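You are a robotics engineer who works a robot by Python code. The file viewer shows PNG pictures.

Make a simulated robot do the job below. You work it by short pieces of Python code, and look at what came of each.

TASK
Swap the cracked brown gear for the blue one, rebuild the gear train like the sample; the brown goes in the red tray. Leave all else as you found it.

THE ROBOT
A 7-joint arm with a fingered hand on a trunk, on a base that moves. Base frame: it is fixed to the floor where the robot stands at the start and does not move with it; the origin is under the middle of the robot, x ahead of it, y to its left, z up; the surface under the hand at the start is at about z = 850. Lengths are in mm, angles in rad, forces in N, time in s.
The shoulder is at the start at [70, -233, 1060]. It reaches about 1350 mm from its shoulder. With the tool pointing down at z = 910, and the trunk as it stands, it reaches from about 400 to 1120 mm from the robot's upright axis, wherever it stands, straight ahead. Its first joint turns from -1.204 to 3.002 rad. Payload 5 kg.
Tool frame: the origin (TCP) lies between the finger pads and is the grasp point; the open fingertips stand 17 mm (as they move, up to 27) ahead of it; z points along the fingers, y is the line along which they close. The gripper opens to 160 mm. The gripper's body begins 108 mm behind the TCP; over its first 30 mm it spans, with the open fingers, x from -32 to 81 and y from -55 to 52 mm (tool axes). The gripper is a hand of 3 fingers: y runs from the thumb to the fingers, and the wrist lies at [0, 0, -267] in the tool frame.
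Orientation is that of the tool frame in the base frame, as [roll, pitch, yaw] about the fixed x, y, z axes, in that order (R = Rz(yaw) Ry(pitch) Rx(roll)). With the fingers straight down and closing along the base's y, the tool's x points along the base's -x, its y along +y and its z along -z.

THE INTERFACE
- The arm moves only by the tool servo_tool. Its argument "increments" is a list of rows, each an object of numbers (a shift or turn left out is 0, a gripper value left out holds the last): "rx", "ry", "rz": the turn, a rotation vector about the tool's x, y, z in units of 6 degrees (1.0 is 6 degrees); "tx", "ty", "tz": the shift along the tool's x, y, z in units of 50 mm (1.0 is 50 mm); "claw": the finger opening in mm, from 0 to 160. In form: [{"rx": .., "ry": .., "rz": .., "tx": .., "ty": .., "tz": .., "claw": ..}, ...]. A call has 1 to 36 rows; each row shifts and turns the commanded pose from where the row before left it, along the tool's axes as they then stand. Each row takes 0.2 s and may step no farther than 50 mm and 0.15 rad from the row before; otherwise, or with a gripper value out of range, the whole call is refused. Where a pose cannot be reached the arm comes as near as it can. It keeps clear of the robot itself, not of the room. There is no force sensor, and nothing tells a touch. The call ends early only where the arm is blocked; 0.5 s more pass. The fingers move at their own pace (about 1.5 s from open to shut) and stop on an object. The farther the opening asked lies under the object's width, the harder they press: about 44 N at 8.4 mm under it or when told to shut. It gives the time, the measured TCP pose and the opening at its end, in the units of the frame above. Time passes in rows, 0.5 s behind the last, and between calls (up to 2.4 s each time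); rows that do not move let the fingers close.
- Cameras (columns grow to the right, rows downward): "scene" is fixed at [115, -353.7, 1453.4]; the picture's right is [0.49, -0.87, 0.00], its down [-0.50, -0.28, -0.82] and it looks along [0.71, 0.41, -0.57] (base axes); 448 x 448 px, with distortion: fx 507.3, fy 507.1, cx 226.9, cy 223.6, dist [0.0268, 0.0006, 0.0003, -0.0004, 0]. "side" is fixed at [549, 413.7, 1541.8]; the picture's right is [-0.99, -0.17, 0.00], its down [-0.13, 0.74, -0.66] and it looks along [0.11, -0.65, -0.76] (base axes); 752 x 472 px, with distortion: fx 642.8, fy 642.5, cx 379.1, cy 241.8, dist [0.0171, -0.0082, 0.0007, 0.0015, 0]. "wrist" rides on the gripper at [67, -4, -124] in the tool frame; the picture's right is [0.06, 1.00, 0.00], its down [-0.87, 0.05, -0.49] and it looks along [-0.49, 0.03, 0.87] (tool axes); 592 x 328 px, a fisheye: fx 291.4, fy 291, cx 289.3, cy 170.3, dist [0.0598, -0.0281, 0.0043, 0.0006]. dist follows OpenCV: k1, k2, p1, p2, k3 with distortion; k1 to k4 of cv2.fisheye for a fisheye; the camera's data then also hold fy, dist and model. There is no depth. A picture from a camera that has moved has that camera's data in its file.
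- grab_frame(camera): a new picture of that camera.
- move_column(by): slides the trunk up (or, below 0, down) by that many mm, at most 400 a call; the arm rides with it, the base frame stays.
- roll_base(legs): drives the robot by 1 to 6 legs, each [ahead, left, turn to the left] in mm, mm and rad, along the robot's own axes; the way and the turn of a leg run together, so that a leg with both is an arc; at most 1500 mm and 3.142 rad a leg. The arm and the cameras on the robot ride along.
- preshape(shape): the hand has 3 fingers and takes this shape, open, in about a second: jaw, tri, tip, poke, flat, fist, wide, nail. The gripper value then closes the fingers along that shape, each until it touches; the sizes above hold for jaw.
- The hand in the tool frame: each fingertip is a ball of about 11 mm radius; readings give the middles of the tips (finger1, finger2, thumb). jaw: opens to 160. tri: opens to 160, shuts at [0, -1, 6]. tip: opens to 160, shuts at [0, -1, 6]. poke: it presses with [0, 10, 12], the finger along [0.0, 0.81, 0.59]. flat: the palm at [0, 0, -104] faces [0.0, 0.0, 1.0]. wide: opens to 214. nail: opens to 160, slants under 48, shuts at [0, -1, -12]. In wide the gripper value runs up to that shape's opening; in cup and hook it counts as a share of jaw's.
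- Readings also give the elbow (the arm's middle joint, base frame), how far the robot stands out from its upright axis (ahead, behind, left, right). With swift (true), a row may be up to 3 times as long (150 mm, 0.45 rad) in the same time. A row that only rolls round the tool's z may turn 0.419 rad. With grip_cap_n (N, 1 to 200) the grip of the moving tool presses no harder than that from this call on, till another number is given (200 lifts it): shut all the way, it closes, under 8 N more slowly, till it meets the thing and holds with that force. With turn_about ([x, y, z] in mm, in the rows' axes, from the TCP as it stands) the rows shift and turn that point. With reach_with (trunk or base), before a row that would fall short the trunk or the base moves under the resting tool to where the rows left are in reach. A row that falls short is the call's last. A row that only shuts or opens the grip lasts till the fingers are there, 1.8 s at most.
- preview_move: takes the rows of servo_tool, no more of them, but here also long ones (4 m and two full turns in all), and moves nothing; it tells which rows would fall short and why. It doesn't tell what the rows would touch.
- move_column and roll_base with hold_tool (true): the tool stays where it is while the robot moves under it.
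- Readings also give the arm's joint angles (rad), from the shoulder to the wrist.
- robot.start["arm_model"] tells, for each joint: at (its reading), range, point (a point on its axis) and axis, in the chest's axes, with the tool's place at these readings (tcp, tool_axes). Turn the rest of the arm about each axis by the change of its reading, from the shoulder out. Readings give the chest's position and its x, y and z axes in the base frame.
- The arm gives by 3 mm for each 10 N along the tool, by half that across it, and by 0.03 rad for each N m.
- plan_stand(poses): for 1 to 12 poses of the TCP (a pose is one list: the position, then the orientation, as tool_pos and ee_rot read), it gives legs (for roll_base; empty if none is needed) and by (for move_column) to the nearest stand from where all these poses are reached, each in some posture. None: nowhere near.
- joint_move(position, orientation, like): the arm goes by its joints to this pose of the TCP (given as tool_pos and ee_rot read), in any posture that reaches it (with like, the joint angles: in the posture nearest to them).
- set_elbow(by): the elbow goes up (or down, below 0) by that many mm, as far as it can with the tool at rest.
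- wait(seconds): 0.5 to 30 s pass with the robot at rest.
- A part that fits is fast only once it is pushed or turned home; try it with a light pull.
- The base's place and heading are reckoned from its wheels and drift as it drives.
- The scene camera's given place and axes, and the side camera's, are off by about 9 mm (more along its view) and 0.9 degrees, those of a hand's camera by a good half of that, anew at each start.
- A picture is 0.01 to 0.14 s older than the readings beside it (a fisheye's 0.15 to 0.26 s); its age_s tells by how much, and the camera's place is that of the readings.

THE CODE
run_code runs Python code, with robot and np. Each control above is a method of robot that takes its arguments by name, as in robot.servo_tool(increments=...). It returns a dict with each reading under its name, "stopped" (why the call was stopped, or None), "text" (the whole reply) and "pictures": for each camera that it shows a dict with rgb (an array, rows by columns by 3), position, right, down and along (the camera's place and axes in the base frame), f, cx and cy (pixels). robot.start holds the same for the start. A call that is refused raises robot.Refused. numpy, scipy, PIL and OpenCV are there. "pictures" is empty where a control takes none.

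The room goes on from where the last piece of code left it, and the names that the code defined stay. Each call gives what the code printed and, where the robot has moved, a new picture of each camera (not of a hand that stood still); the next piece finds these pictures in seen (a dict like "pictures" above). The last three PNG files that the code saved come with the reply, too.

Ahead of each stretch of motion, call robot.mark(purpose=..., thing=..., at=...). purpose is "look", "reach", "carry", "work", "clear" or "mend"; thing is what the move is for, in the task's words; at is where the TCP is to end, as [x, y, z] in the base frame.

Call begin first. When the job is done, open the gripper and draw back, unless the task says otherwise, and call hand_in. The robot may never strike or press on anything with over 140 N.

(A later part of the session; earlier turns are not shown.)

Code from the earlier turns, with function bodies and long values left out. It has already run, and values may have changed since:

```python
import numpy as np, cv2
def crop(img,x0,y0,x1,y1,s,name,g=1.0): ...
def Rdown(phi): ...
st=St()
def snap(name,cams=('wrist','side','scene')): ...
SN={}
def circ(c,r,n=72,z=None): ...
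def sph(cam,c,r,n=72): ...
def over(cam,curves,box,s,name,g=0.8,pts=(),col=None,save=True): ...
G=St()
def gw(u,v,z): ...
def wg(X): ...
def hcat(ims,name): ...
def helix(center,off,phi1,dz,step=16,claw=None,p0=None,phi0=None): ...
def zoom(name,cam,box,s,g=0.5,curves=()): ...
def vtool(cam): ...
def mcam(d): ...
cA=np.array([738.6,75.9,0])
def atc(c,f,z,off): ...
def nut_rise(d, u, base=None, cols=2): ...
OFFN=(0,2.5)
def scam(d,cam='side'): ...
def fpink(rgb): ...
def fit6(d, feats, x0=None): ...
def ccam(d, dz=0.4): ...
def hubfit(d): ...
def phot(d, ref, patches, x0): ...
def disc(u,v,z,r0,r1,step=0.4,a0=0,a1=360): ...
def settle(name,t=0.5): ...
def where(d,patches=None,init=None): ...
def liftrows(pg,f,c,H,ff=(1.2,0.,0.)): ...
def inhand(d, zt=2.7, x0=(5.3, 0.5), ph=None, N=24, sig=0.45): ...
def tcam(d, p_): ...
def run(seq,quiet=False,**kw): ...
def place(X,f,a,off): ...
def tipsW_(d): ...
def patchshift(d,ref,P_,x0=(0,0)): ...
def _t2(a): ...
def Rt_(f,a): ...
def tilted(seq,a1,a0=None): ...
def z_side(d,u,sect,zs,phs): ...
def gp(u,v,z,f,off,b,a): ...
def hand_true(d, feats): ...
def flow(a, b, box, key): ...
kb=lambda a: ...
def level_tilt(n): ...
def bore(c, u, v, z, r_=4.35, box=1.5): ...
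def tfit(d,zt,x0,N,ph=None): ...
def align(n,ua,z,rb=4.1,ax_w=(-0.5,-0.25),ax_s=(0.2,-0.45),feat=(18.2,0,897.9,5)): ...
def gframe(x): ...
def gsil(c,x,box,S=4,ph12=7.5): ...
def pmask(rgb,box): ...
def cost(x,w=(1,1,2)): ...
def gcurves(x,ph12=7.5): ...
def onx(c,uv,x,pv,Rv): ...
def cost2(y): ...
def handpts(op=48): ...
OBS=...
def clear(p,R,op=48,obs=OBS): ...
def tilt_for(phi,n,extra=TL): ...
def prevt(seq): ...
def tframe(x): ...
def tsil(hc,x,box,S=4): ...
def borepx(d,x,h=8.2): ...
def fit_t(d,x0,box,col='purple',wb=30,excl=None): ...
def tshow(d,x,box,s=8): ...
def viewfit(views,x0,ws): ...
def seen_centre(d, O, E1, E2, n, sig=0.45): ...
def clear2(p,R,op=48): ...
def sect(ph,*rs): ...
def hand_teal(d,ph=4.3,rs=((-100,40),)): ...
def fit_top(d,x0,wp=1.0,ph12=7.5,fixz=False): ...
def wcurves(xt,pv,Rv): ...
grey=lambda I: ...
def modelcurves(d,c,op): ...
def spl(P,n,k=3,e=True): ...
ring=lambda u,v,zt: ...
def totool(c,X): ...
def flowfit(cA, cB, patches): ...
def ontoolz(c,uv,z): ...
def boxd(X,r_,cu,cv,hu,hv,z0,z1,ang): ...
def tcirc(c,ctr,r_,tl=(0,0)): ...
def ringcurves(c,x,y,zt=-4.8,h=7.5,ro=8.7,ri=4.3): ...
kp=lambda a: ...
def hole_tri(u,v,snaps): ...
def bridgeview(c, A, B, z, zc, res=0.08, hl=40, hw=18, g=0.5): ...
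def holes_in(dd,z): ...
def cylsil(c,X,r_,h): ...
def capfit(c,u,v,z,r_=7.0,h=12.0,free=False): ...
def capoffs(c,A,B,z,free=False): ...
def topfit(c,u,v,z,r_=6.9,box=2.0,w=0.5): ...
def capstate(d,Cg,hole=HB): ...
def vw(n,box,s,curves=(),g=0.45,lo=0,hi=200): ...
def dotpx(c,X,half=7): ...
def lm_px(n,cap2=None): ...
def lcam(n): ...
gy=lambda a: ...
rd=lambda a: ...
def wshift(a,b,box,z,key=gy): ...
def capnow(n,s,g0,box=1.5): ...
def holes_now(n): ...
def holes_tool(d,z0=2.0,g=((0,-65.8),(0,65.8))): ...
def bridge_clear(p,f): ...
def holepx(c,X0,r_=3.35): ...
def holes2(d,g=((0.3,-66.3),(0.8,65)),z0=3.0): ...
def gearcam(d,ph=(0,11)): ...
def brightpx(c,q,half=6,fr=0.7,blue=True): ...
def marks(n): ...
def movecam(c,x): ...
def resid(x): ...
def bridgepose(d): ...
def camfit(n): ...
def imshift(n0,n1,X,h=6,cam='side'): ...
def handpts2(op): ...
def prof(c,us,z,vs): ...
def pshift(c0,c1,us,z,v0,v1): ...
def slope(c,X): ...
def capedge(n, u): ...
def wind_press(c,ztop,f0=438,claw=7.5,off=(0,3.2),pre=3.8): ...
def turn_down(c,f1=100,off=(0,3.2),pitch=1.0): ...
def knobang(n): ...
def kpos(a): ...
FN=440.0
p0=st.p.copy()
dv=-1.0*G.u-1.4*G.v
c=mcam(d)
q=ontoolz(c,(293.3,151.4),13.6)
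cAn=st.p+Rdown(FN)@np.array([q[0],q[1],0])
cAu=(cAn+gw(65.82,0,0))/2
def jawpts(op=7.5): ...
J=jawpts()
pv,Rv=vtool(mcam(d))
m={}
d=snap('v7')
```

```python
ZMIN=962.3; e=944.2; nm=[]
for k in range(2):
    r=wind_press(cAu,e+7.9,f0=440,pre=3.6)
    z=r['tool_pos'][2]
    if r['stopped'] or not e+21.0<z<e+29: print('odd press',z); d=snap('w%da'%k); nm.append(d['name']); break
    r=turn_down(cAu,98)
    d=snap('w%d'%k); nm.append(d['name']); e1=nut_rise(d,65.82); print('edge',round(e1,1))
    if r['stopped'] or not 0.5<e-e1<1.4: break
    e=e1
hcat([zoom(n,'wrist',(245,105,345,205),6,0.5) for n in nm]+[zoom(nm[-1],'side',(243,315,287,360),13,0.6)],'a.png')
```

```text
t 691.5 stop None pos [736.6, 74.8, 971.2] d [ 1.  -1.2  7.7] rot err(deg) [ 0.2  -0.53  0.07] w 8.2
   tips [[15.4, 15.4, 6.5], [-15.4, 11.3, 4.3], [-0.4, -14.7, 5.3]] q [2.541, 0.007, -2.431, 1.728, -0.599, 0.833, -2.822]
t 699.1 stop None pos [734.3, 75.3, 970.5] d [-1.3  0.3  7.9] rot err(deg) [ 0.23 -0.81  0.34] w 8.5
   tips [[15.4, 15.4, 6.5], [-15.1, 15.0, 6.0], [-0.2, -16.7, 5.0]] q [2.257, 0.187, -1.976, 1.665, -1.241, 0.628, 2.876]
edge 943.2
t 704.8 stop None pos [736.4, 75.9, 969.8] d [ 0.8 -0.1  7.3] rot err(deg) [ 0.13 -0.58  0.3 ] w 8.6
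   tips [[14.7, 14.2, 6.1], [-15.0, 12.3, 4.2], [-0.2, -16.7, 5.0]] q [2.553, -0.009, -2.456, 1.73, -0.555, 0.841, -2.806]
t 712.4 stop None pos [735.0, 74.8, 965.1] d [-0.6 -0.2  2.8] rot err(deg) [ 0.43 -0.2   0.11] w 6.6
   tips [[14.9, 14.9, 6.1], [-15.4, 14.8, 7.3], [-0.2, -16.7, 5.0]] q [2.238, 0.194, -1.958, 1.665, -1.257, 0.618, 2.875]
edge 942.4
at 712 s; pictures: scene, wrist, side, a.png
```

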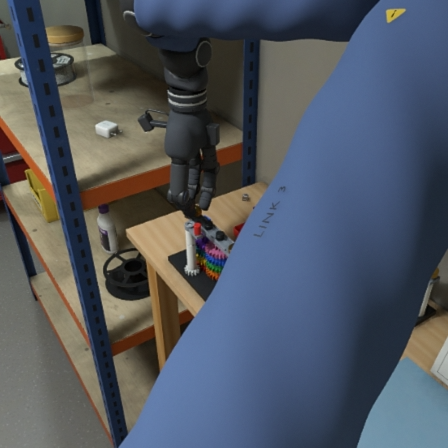

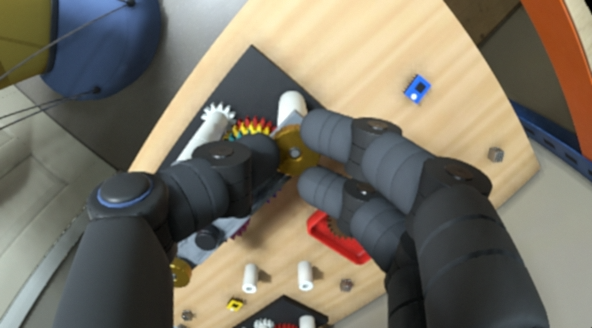

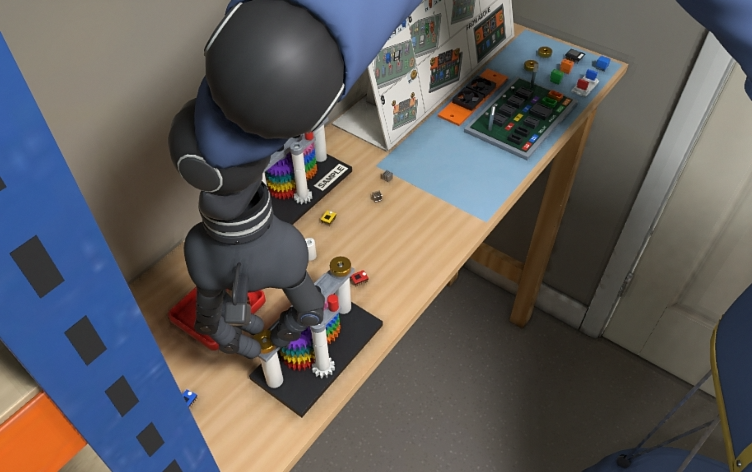

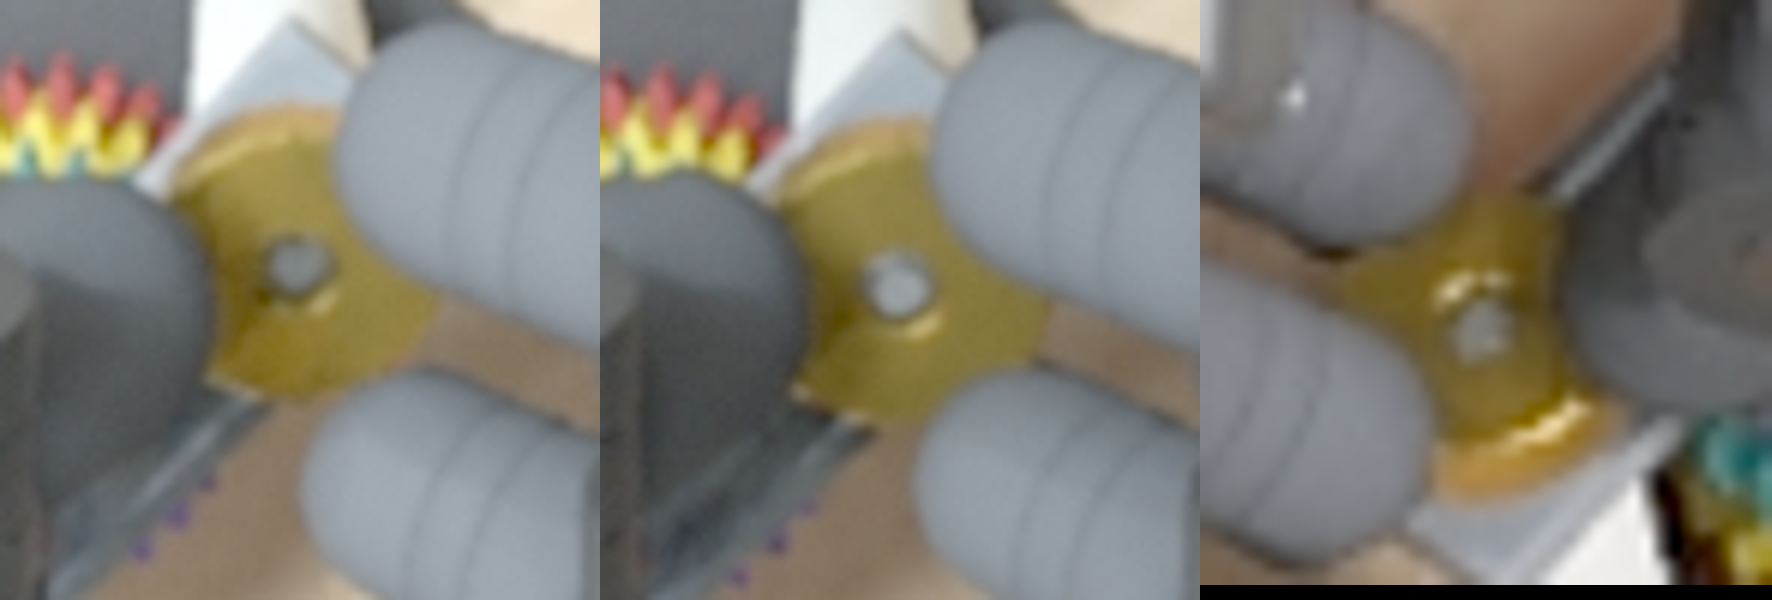

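```python
ok=True
for k,(zt,f1) in enumerate(((950.3,98),(949.4,205))):
    r=wind_press(cAu,zt,f0=440,pre=3.6); z=r['tool_pos'][2]
    if r['stopped'] or not zt+13.3<z<zt+21.5: print('odd press',z); ok=False; d=snap('w2a'); break
    r=turn_down(cAu,f1)
    d=snap('w%d'%(k+2)); print('edge',round(nut_rise(d,65.82),1))
    if r['stopped']: ok=False; break
if ok:
    p0=st.p.copy()
    seq=[(p0+[0,0,3],205,None),(p0+[0,0,8],207,18)]+[(atc(cAu,f,z,OFFN),f,cw) for f,z,cw in ((215,971,28),(227,971,28),(238,970,28),(243,969,28),(245,967,28))]
    r=run(seq,swift=True)
    d=settle('w4'); print(nut_rise(d,65.82))
c=mcam(d); t=bore(c,65.82,0,949,3.6,2.5); t2=topfit(c,65.82,0,949,12.5,2.5); print(t,t2,vtool(c)[0]-st.p,totool(c,gw(*t2[0],949)),imshift('s0',d['name'],gw(65.82,0,949),5))
hcat([over(c,[circ(gw(*t2[0],949),12.5)],(245,100,345,200),7,'a.png',0.5,save=False)]+[zoom(n,'side',(243,315,287,360),13,0.6) for n in ('s0',d['name'])],'a.png')
```

```text
t 717.7 stop None pos [734.7, 76.5, 965.4] d [-0.9  0.5  3.1] rot err(deg) [ 0.18 -0.3   0.12] w 8.3
   tips [[15.4, 15.3, 6.8], [-15.1, 14.8, 5.8], [-0.2, -16.7, 5.0]] q [2.548, -0.007, -2.452, 1.737, -0.559, 0.833, -2.801]
t 725.4 stop None pos [735.1, 75.7, 964.6] d [-0.5  0.7  2.3] rot err(deg) [ 0.25 -0.12  0.11] w 7.4
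   tips [[15.3, 13.2, 6.5], [-14.3, 15.1, 6.3], [1.0, -15.2, 4.7]] q [2.234, 0.19, -1.957, 1.663, -1.264, 0.616, 2.873]
edge 941.4
t 731.1 stop None pos [736.7, 76.8, 968.4] d [1.1 0.8 6.1] rot err(deg) [-0.02 -0.44  0.3 ] w 8.1
   tips [[15.4, 13.3, 6.9], [-14.6, 12.7, 5.5], [1.0, -15.2, 4.7]] q [2.552, -0.012, -2.456, 1.731, -0.555, 0.838, -2.803]
t 736.7 stop None pos [739.4, 73.6, 963.3] d [-0.7  1.1  1. ] rot err(deg) [0.26 0.06 0.24] w 7.3
   tips [[14.7, 13.4, 6.7], [-14.7, 15.0, 5.9], [-0.1, -15.9, 5.2]] q [2.258, 0.182, -2.0, 1.66, -1.22, 0.644, 1.007]
edge 940.3
t 738.3 stop None pos [740.4, 75.0, 966.6] d [-0.6  0.7 -0.4] rot err(deg) [0.32 0.27 0.07] w 27.3
   tips [[15.3, 25.1, 5.4], [-14.7, 23.4, 5.9], [-0.3, -25.7, 4.6]] q [2.32, 0.155, -2.087, 1.667, -1.117, 0.698, 0.346]
t 738.8 stop None pos [740.4, 75.1, 966.6] d [-0.6  0.8 -0.4] rot err(deg) [0.19 0.14 0.01] w 27.3
   tips [[15.3, 25.1, 5.4], [-14.7, 23.4, 5.9], [-0.3, -25.7, 4.6]] q [2.318, 0.155, -2.086, 1.667, -1.117, 0.698, 0.347]
954.4000000000055
(array([65.97, -0.98]), np.float64(3.9)) (array([65.45, -1.3 ]), 9.76) [-0.11 -0.3   0.25] [[-0.3   1.55 18.26]] (array([-0.14, -0.06,  1.42,  8.52]), np.float64(12.0))
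at 739 s; pictures: scene, wrist, side, a.png
```

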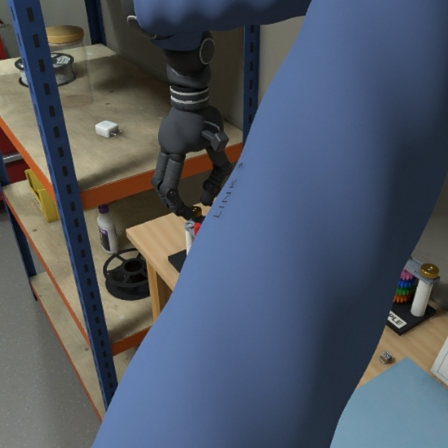

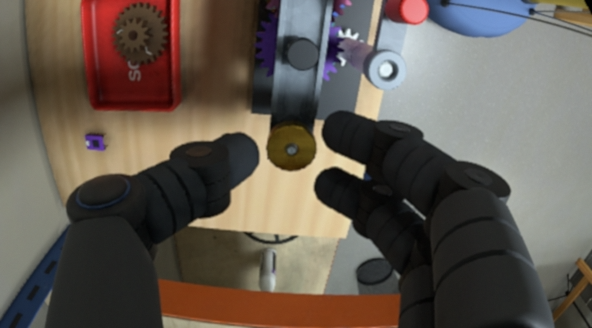

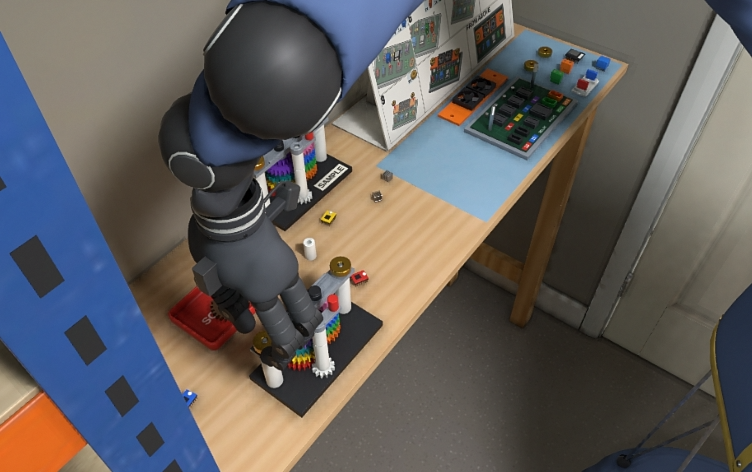

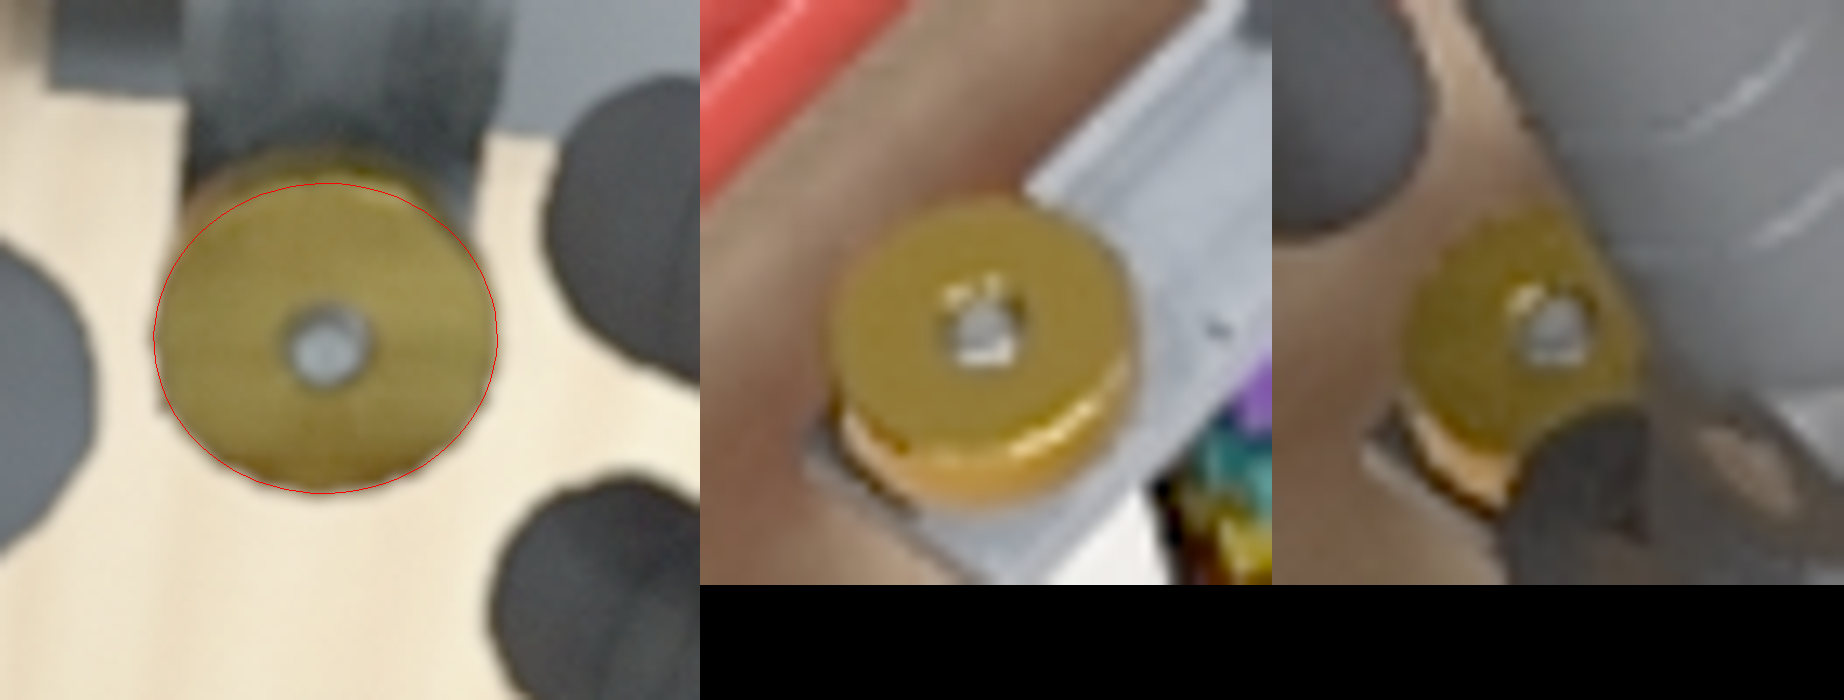

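```python
cN=st.p+Rdown(st.phi)@np.array([-0.5,1.7,0]); OG=(0,2.8)
robot.mark(purpose='work',thing='far brass nut of the gearbox (turn it tight)',at=[float(x) for x in atc(cN,211,952.8,OG)])
r=run([(atc(cN,f,z,OG),f,None) for f,z in ((245,963),(245,958),(245,954.2),(245,952.8))])
if not r['stopped'] and abs(r['tool_pos'][2]-952.8)<2:
    r=run([(st.p,245,14.5)],grip_cap_n=25)
    d=snap('w5')
    r=run([(atc(cN,f,952.8,OG),f,None) for f in (242,237,231,225,219,214,212)])
    d=snap('w6')
hcat([zoom(n,'wrist',(245,110,345,210),6,0.6) for n in ('w5','w6')]+[zoom('w6','side',(243,315,287,360),13,0.6)],'a.png')
```

```text
t 739.9 stop None pos [742.9, 74.7, 952.0] d [ 0.7  0.4 -0.8] rot err(deg) [ 0.19  0.14 -0.05] w 27.6
   tips [[15.3, 25.1, 5.4], [-14.7, 23.4, 5.9], [-0.3, -25.7, 4.6]] q [2.299, 0.154, -2.087, 1.67, -1.11, 0.677, 0.354]
t 741.4 stop None pos [743.0, 74.9, 958.8] d [0.8 0.6 6. ] rot err(deg) [ 0.3  -0.18  0.41] w 14.0
   tips [[15.0, 15.6, 5.2], [-13.9, 9.8, 4.1], [0.2, -8.0, -1.1]] q [2.306, 0.154, -2.087, 1.667, -1.11, 0.677, 0.346]
t 743.3 stop None pos [740.3, 74.4, 954.5] d [-0.9  1.3  1.7] rot err(deg) [0.14 0.16 0.35] w 14.8
   tips [[16.2, 19.0, 6.0], [-14.5, 16.9, 6.0], [-0.6, -19.5, 4.7]] q [2.253, 0.178, -2.012, 1.663, -1.203, 0.637, 0.89]
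at 743 s; pictures: scene, wrist, side, a.png
```

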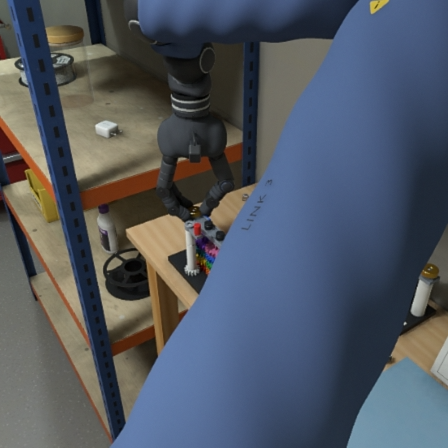

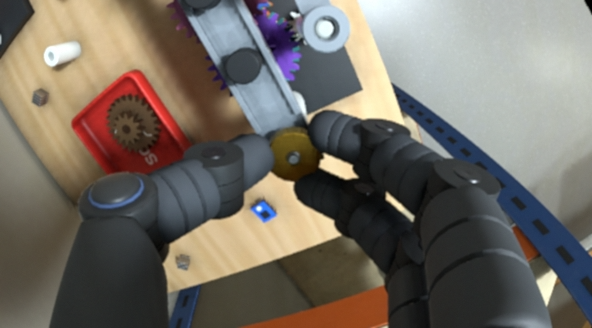

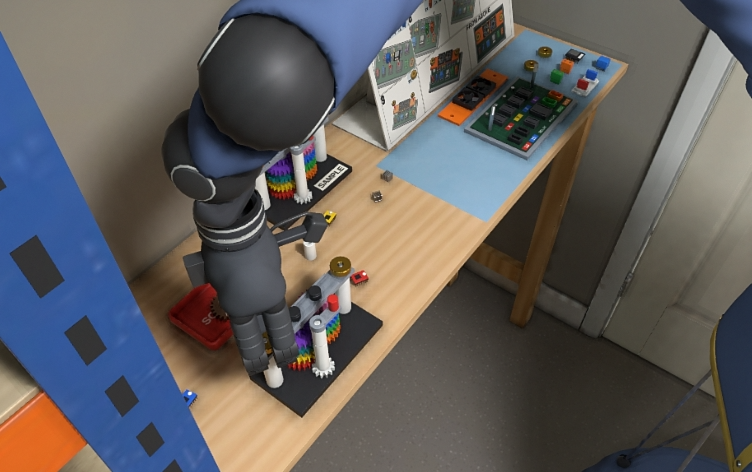

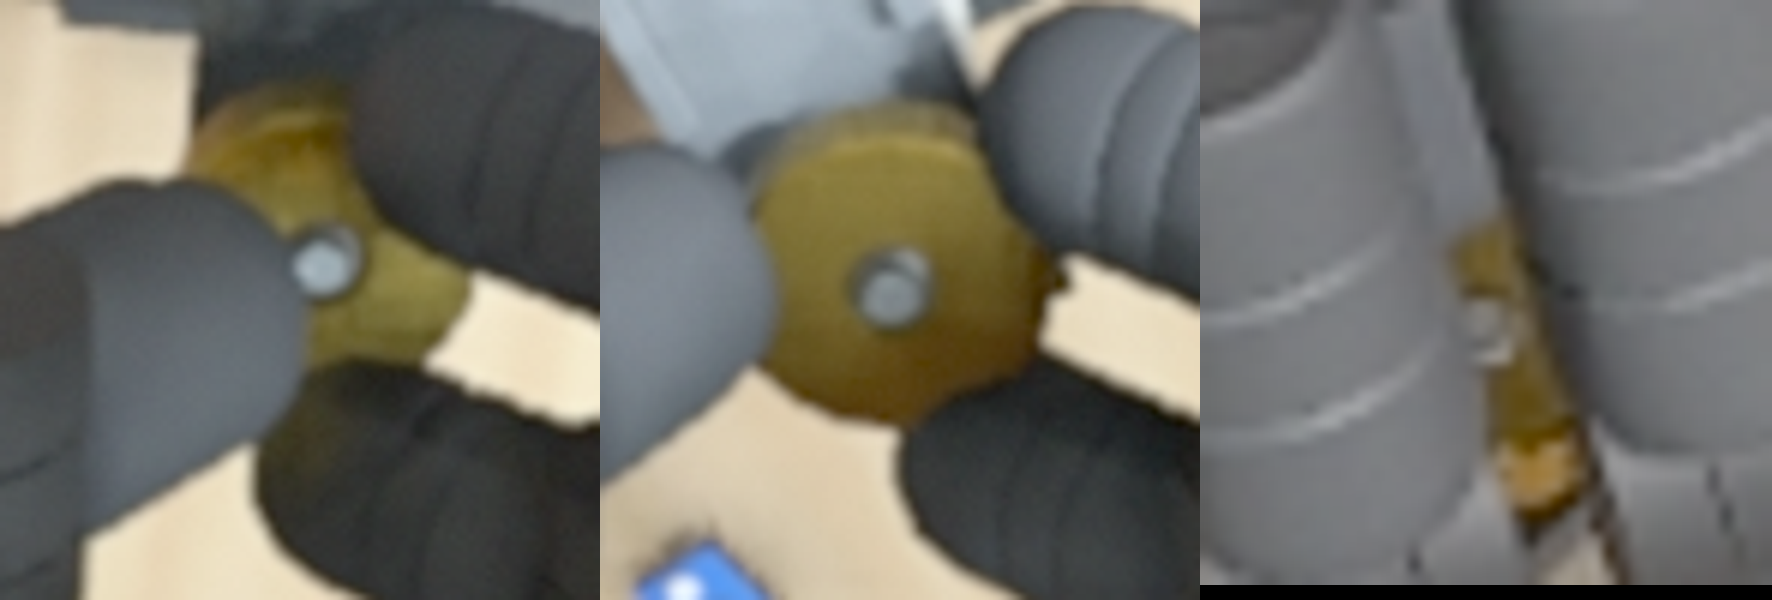

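```python
print(ontoolz(mcam(SN['w6']),(292.8,157.3),5.5))
robot.mark(purpose='mend',thing='far brass nut of the gearbox (grip anew after the slip, turn it tight)',at=[float(x) for x in atc(cN,211,952.3,OG)])
r=run([(atc(cN,212,953.5,OG),212,27)],grip_cap_n=200,quiet=True)
r=run([(atc(cN,f,z,OG),f,None) for f,z in ((218,953.2),(226,952.6),(232,952.2),(233,952.2))])
d=snap('w7'); c=mcam(d); t2=topfit(c,65.82,0,949,12.5,2.5); q=totool(c,gw(*t2[0],949))[0]; print(t2,q)
hcat([over(c,[circ(gw(*t2[0],949),12.5)],(235,105,355,225),8,'a.png',0.5,save=False)],'a.png')
```

```text
[1.34 2.12 5.5 ]
t 745.4 stop None pos [741.2, 74.7, 951.9] d [-0.7  0.9 -0.3] rot err(deg) [ 0.44 -0.08  0.07] w 26.0
   tips [[14.6, 24.8, 6.1], [-15.5, 24.3, 5.7], [0.5, -25.9, 5.1]] q [2.283, 0.166, -2.059, 1.672, -1.143, 0.656, 0.553]
(array([66.75,  0.68]), 9.31) [0.34 3.96 3.7 ]
at 745 s; pictures: scene, wrist, side, a.png
```

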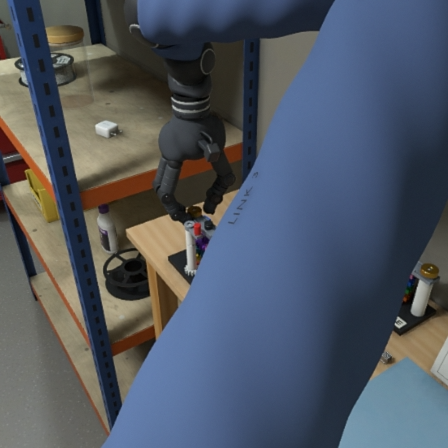

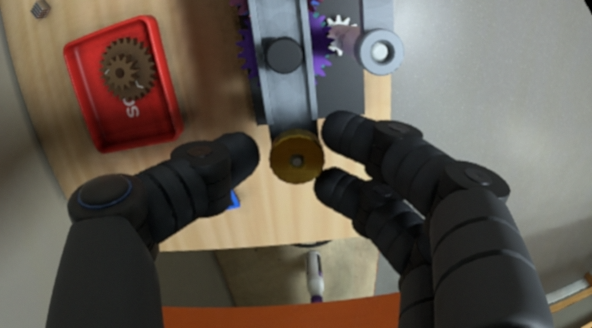

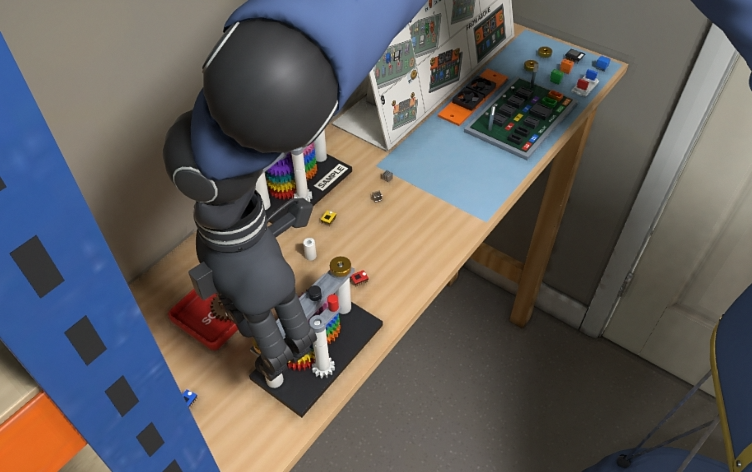

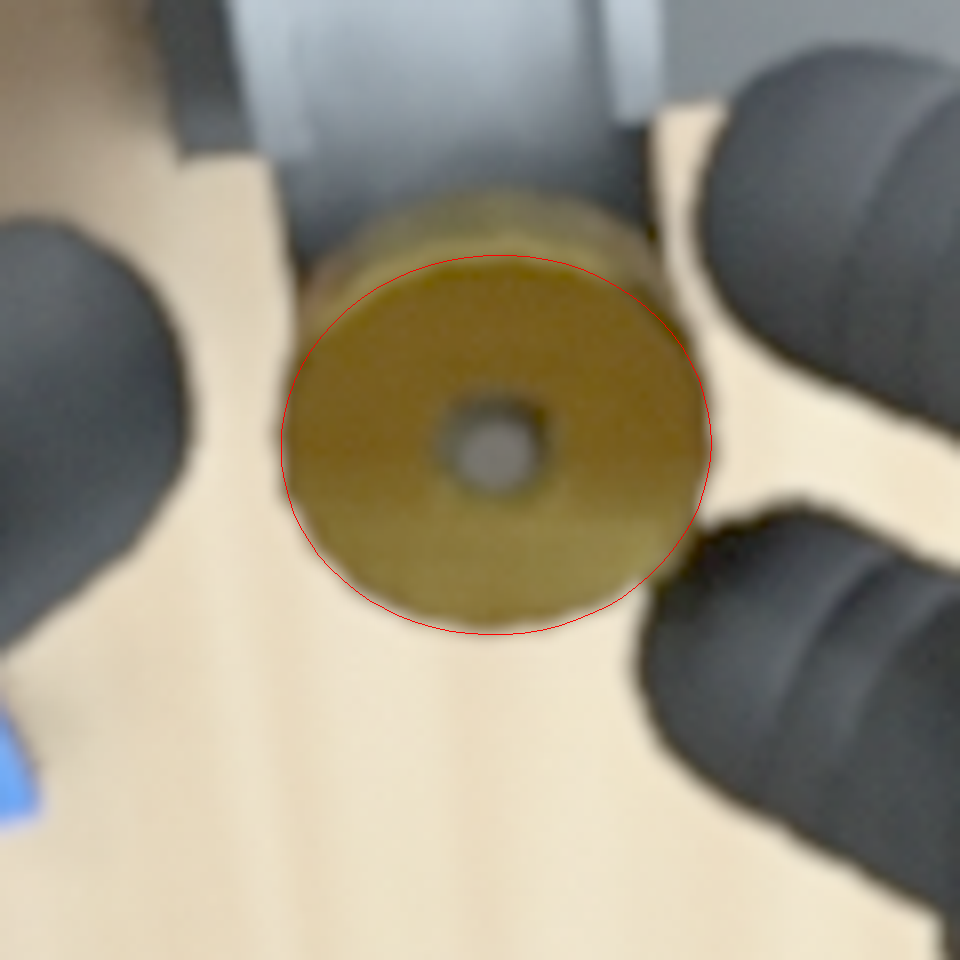

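```python
cN=st.p+Rdown(st.phi)@np.array([0.3,3.7,0])
r=run([(atc(cN,231,951.2,OG),231,None),(atc(cN,231,951.2,OG),231,14.5)],grip_cap_n=25)
d=snap('w8')
if abs(r['tool_pos'][2]-951.2)<2.5:
    r=run([(atc(cN,f,951.2,OG),f,None) for f in (229,225,220,216,213)])
    d=snap('w9')
hcat([zoom(n,'wrist',(245,110,345,210),7,0.6) for n in ('w8',d['name'])],'a.png')
```

```text
t 746.5 stop None pos [740.6, 74.3, 955.9] d [-0.3  0.3  4.7] rot err(deg) [0.31 0.02 0.18] w 17.6
   tips [[15.1, 18.2, 5.6], [-14.9, 17.4, 5.9], [0.2, -18.7, 3.2]] q [2.281, 0.168, -2.053, 1.67, -1.15, 0.658, 0.581]
at 746 s; pictures: scene, wrist, side, a.png
```

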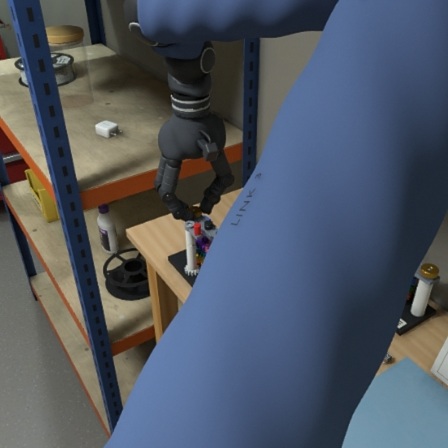

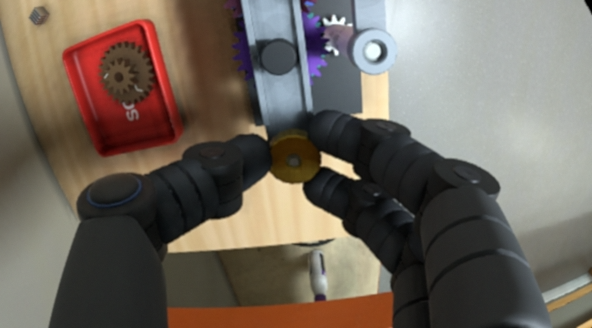

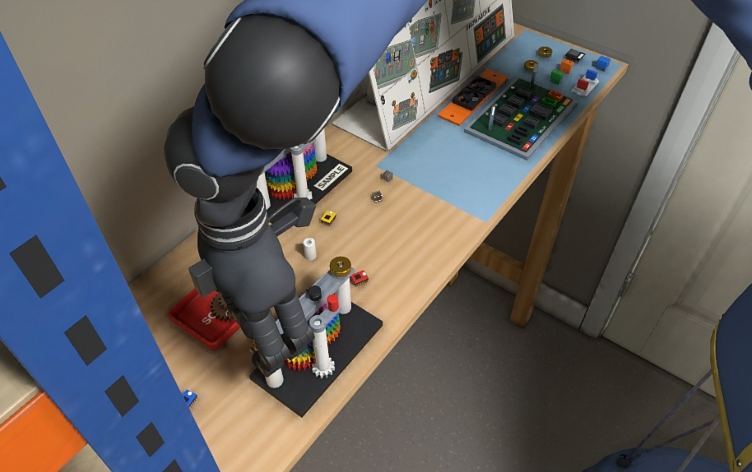

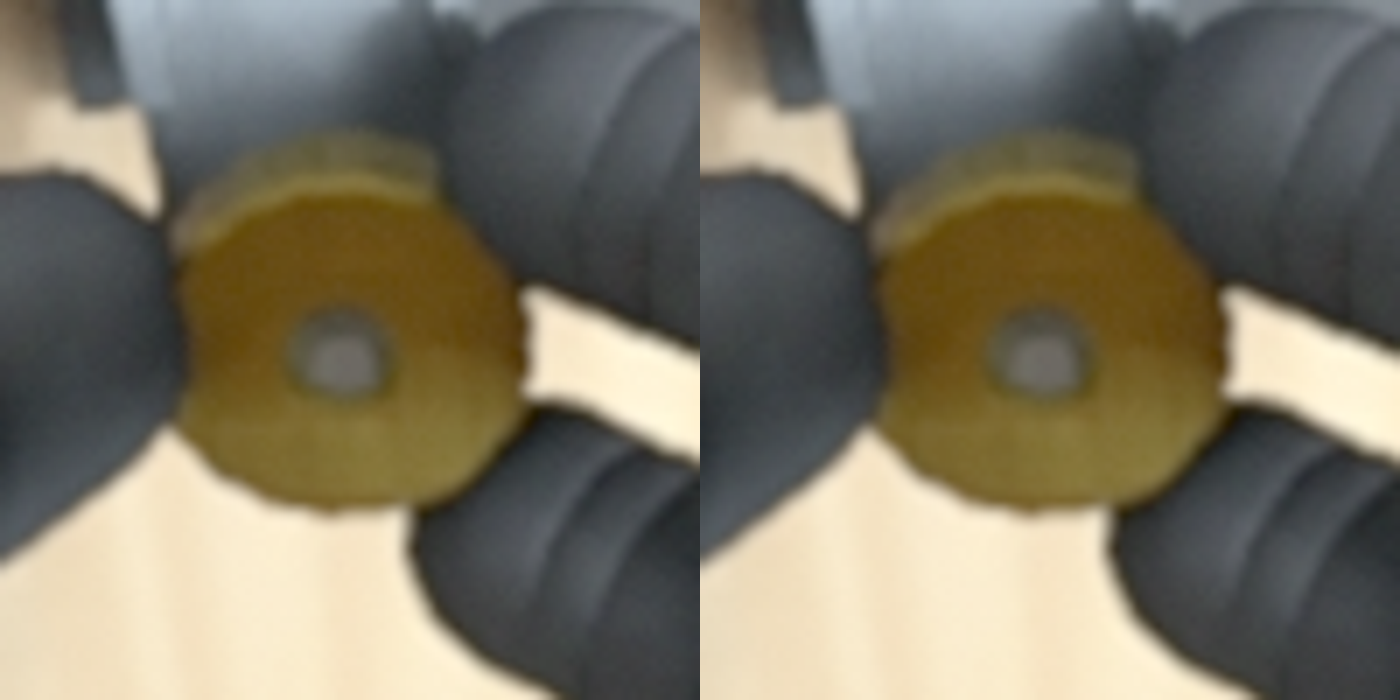

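```python
robot.mark(purpose='work',thing='far brass nut of the gearbox (turn it tight)',at=[float(x) for x in atc(cN,210,952.3,OG)])
r=run([(atc(cN,f,z,OG),f,None) for f,z in ((229,951.6),(225,952),(220,952.3),(215,952.3),(211,952.3),(210,952.3))])
d=snap('w9')
def camyaw(n0,n1):
    # true turn of the hand between two wrist pictures, from the scene's features
    import cv2
    A,B=SN[n0],SN[n1]; c0,c1=mcam(A),mcam(B); out=[]
    for nm,(u,v,z,r_) in dict(cap=(18.2,0,947,6.9),hub=(17.9,36.5,959,8.9),nut=(65.82,0,949,12.5)).items():
        out.append((nm,topfit(c0,u,v,z,r_,2.5)[0],topfit(c1,u,v,z,r_,2.5)[0]))
    return out
print(camyaw('w8','w9'))
hcat([zoom(n,'wrist',(245,110,345,210),7,0.6) for n in ('w8','w9')],'a.png')
```

```text
t 748.2 stop None pos [740.4, 75.6, 961.3] d [0.2 2.2 9. ] rot err(deg) [ 0.07 -0.29  0.47] w 14.1
   tips [[14.8, 16.7, 6.8], [-15.0, 17.0, 5.2], [0.0, -10.1, 0.4]] q [2.262, 0.173, -2.012, 1.658, -1.206, 0.642, 0.923]
[('cap', array([19.08, -0.42]), array([18.42,  0.3 ])), ('hub', array([19.01, 37.25]), array([17.9 , 37.18])), ('nut', array([67.27, -0.4 ]), array([65.25, -0.33]))]
at 748 s; pictures: scene, wrist, side, a.png
```

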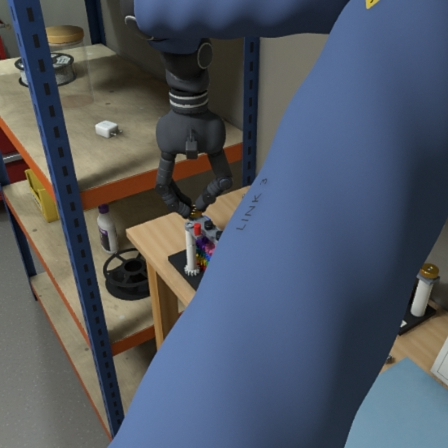

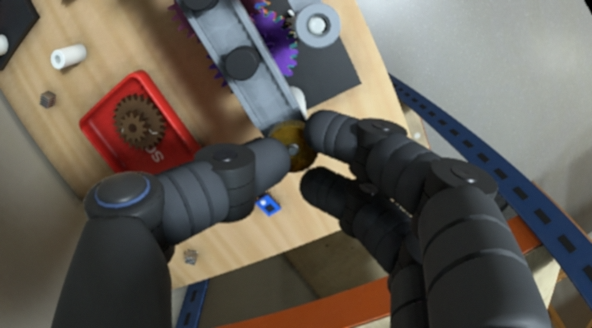

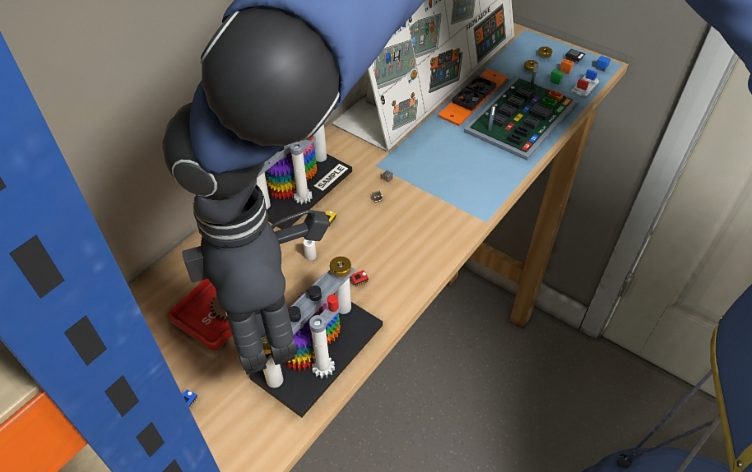

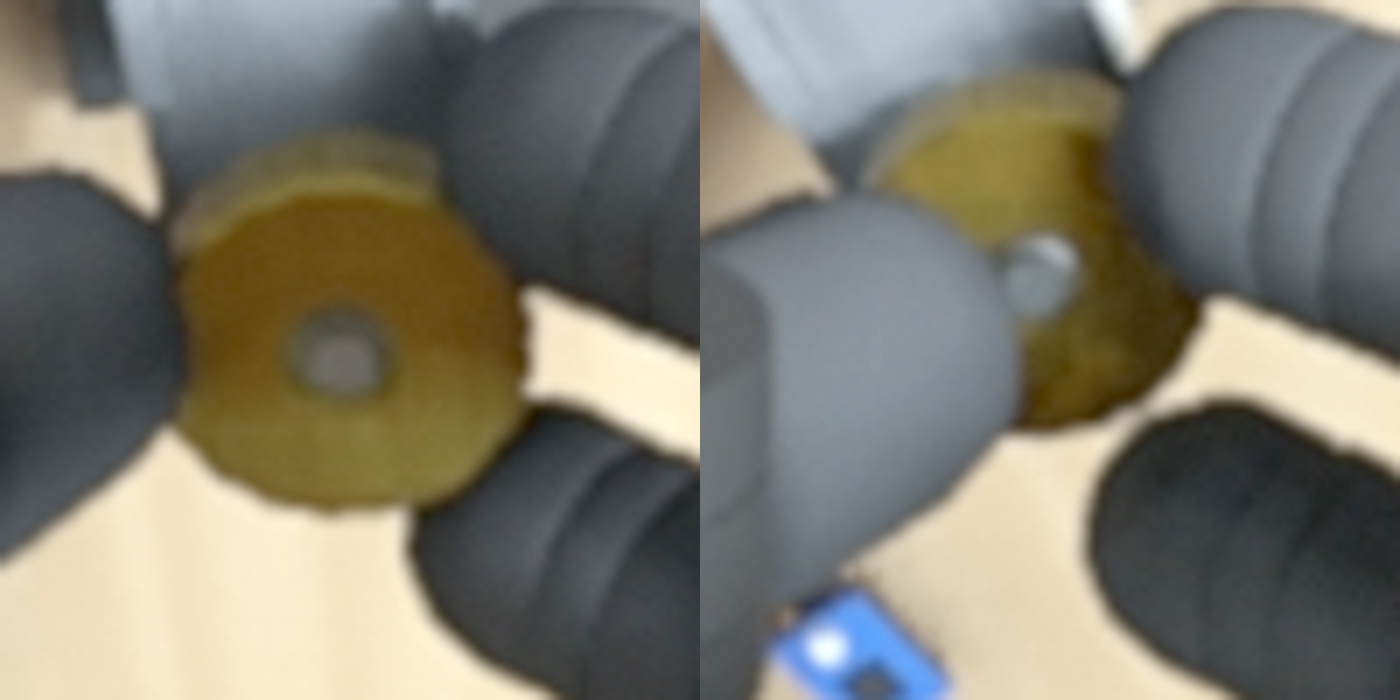

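```python
pe=gw(20,-10,1100); p0=st.p.copy(); f0=st.phi
robot.mark(purpose='clear',thing='far brass nut of the gearbox',at=[float(x) for x in pe])
zs=[(4,None),(9,None),(13,22),(22,30),(36,40)]
seq=[(p0+[0,0,z],f0,cw) for z,cw in zs]
p1=p0+[0,0,36]
Q=spl([p1,p1+[0,0,40],pe-[0,0,25],pe],6,e=False); Q=list(Q[:-1])+[Q[-1]*0.75+Q[-2]*0.25,Q[-1]]
seq+=[(q,f0,cw) for q,cw in zip(Q,(55,72,90,108,125,140,140))]
r=run(seq,grip_cap_n=200)
d=settle('x0',0.8)
print('nuts',nut_rise(d,65.82),nut_rise(SN['s0'],65.82),nut_rise(d,-65.82),nut_rise(SN['s0'],-65.82))
print('caps',capedge('x0',18.2),capedge('s0',18.2),capedge('x0',-18.2),capedge('s0',-18.2),'crank',knobang('x0'))
for nm,X in (('nutA',gw(65.82,0,949)),('nutB',gw(-65.82,0,949)),('cap1',gw(18.2,0,944)),('cap2',gw(-18.2,0,944)),('hub',gw(17.9,36.5,957))): print(nm,imshift('s0','x0',X,7))
hcat([zoom(n,'side',(240,245,395,425),6,0.7) for n in ('s0','x0')],'a.png')
hcat([zoom(n,'side',(160,90,420,360),3,0.8) for n in ('s0','x0')],'b.png')
crop(d['wrist']['rgb'],150,0,450,220,6,'c.png',0.6)
```

```text
t 751.1 stop None pos [726.1, 30.3, 1099.4] d [-0.7 -0.2 -0.6] rot err(deg) [0.41 0.04 0.24] w 130.1
   tips [[15.1, 79.1, 6.6], [-15.1, 78.7, 5.6], [0.1, -82.5, 5.1]] q [2.466, 0.201, -2.072, 1.604, -1.267, 0.86, 0.787]
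t 751.9 stop None pos [726.2, 30.7, 1099.4] d [-0.6  0.2 -0.6] rot err(deg) [0.28 0.16 0.35] w 139.1
   tips [[14.6, 80.0, 7.3], [-14.8, 80.5, 5.2], [0.1, -82.5, 5.1]] q [2.466, 0.199, -2.072, 1.604, -1.269, 0.862, 0.787]
nuts 941.1000000000025 941.1000000000025 940.6000000000024 940.5000000000024
caps 936.5 936.7 936.6 936.75 crank (array([-7.94, 37.2 ]), np.float64(178.9), np.float64(25.5))
nutA (array([-0.03,  0.07,  1.02,  1.87]), np.float64(3.7))
nutB (array([0.01, 0.02, 0.97, 0.02]), np.float64(1.5))
cap1 (array([-0.03,  0.03,  0.99,  1.22]), np.float64(1.7))
cap2 (array([ 0.77, -0.22,  0.41, 19.43]), np.float64(10.1))
hub (array([-0.12,  0.14,  1.  ,  2.67]), np.float64(4.3))
at 752 s; pictures: scene, wrist, side, a.png, b.png, c.png
```

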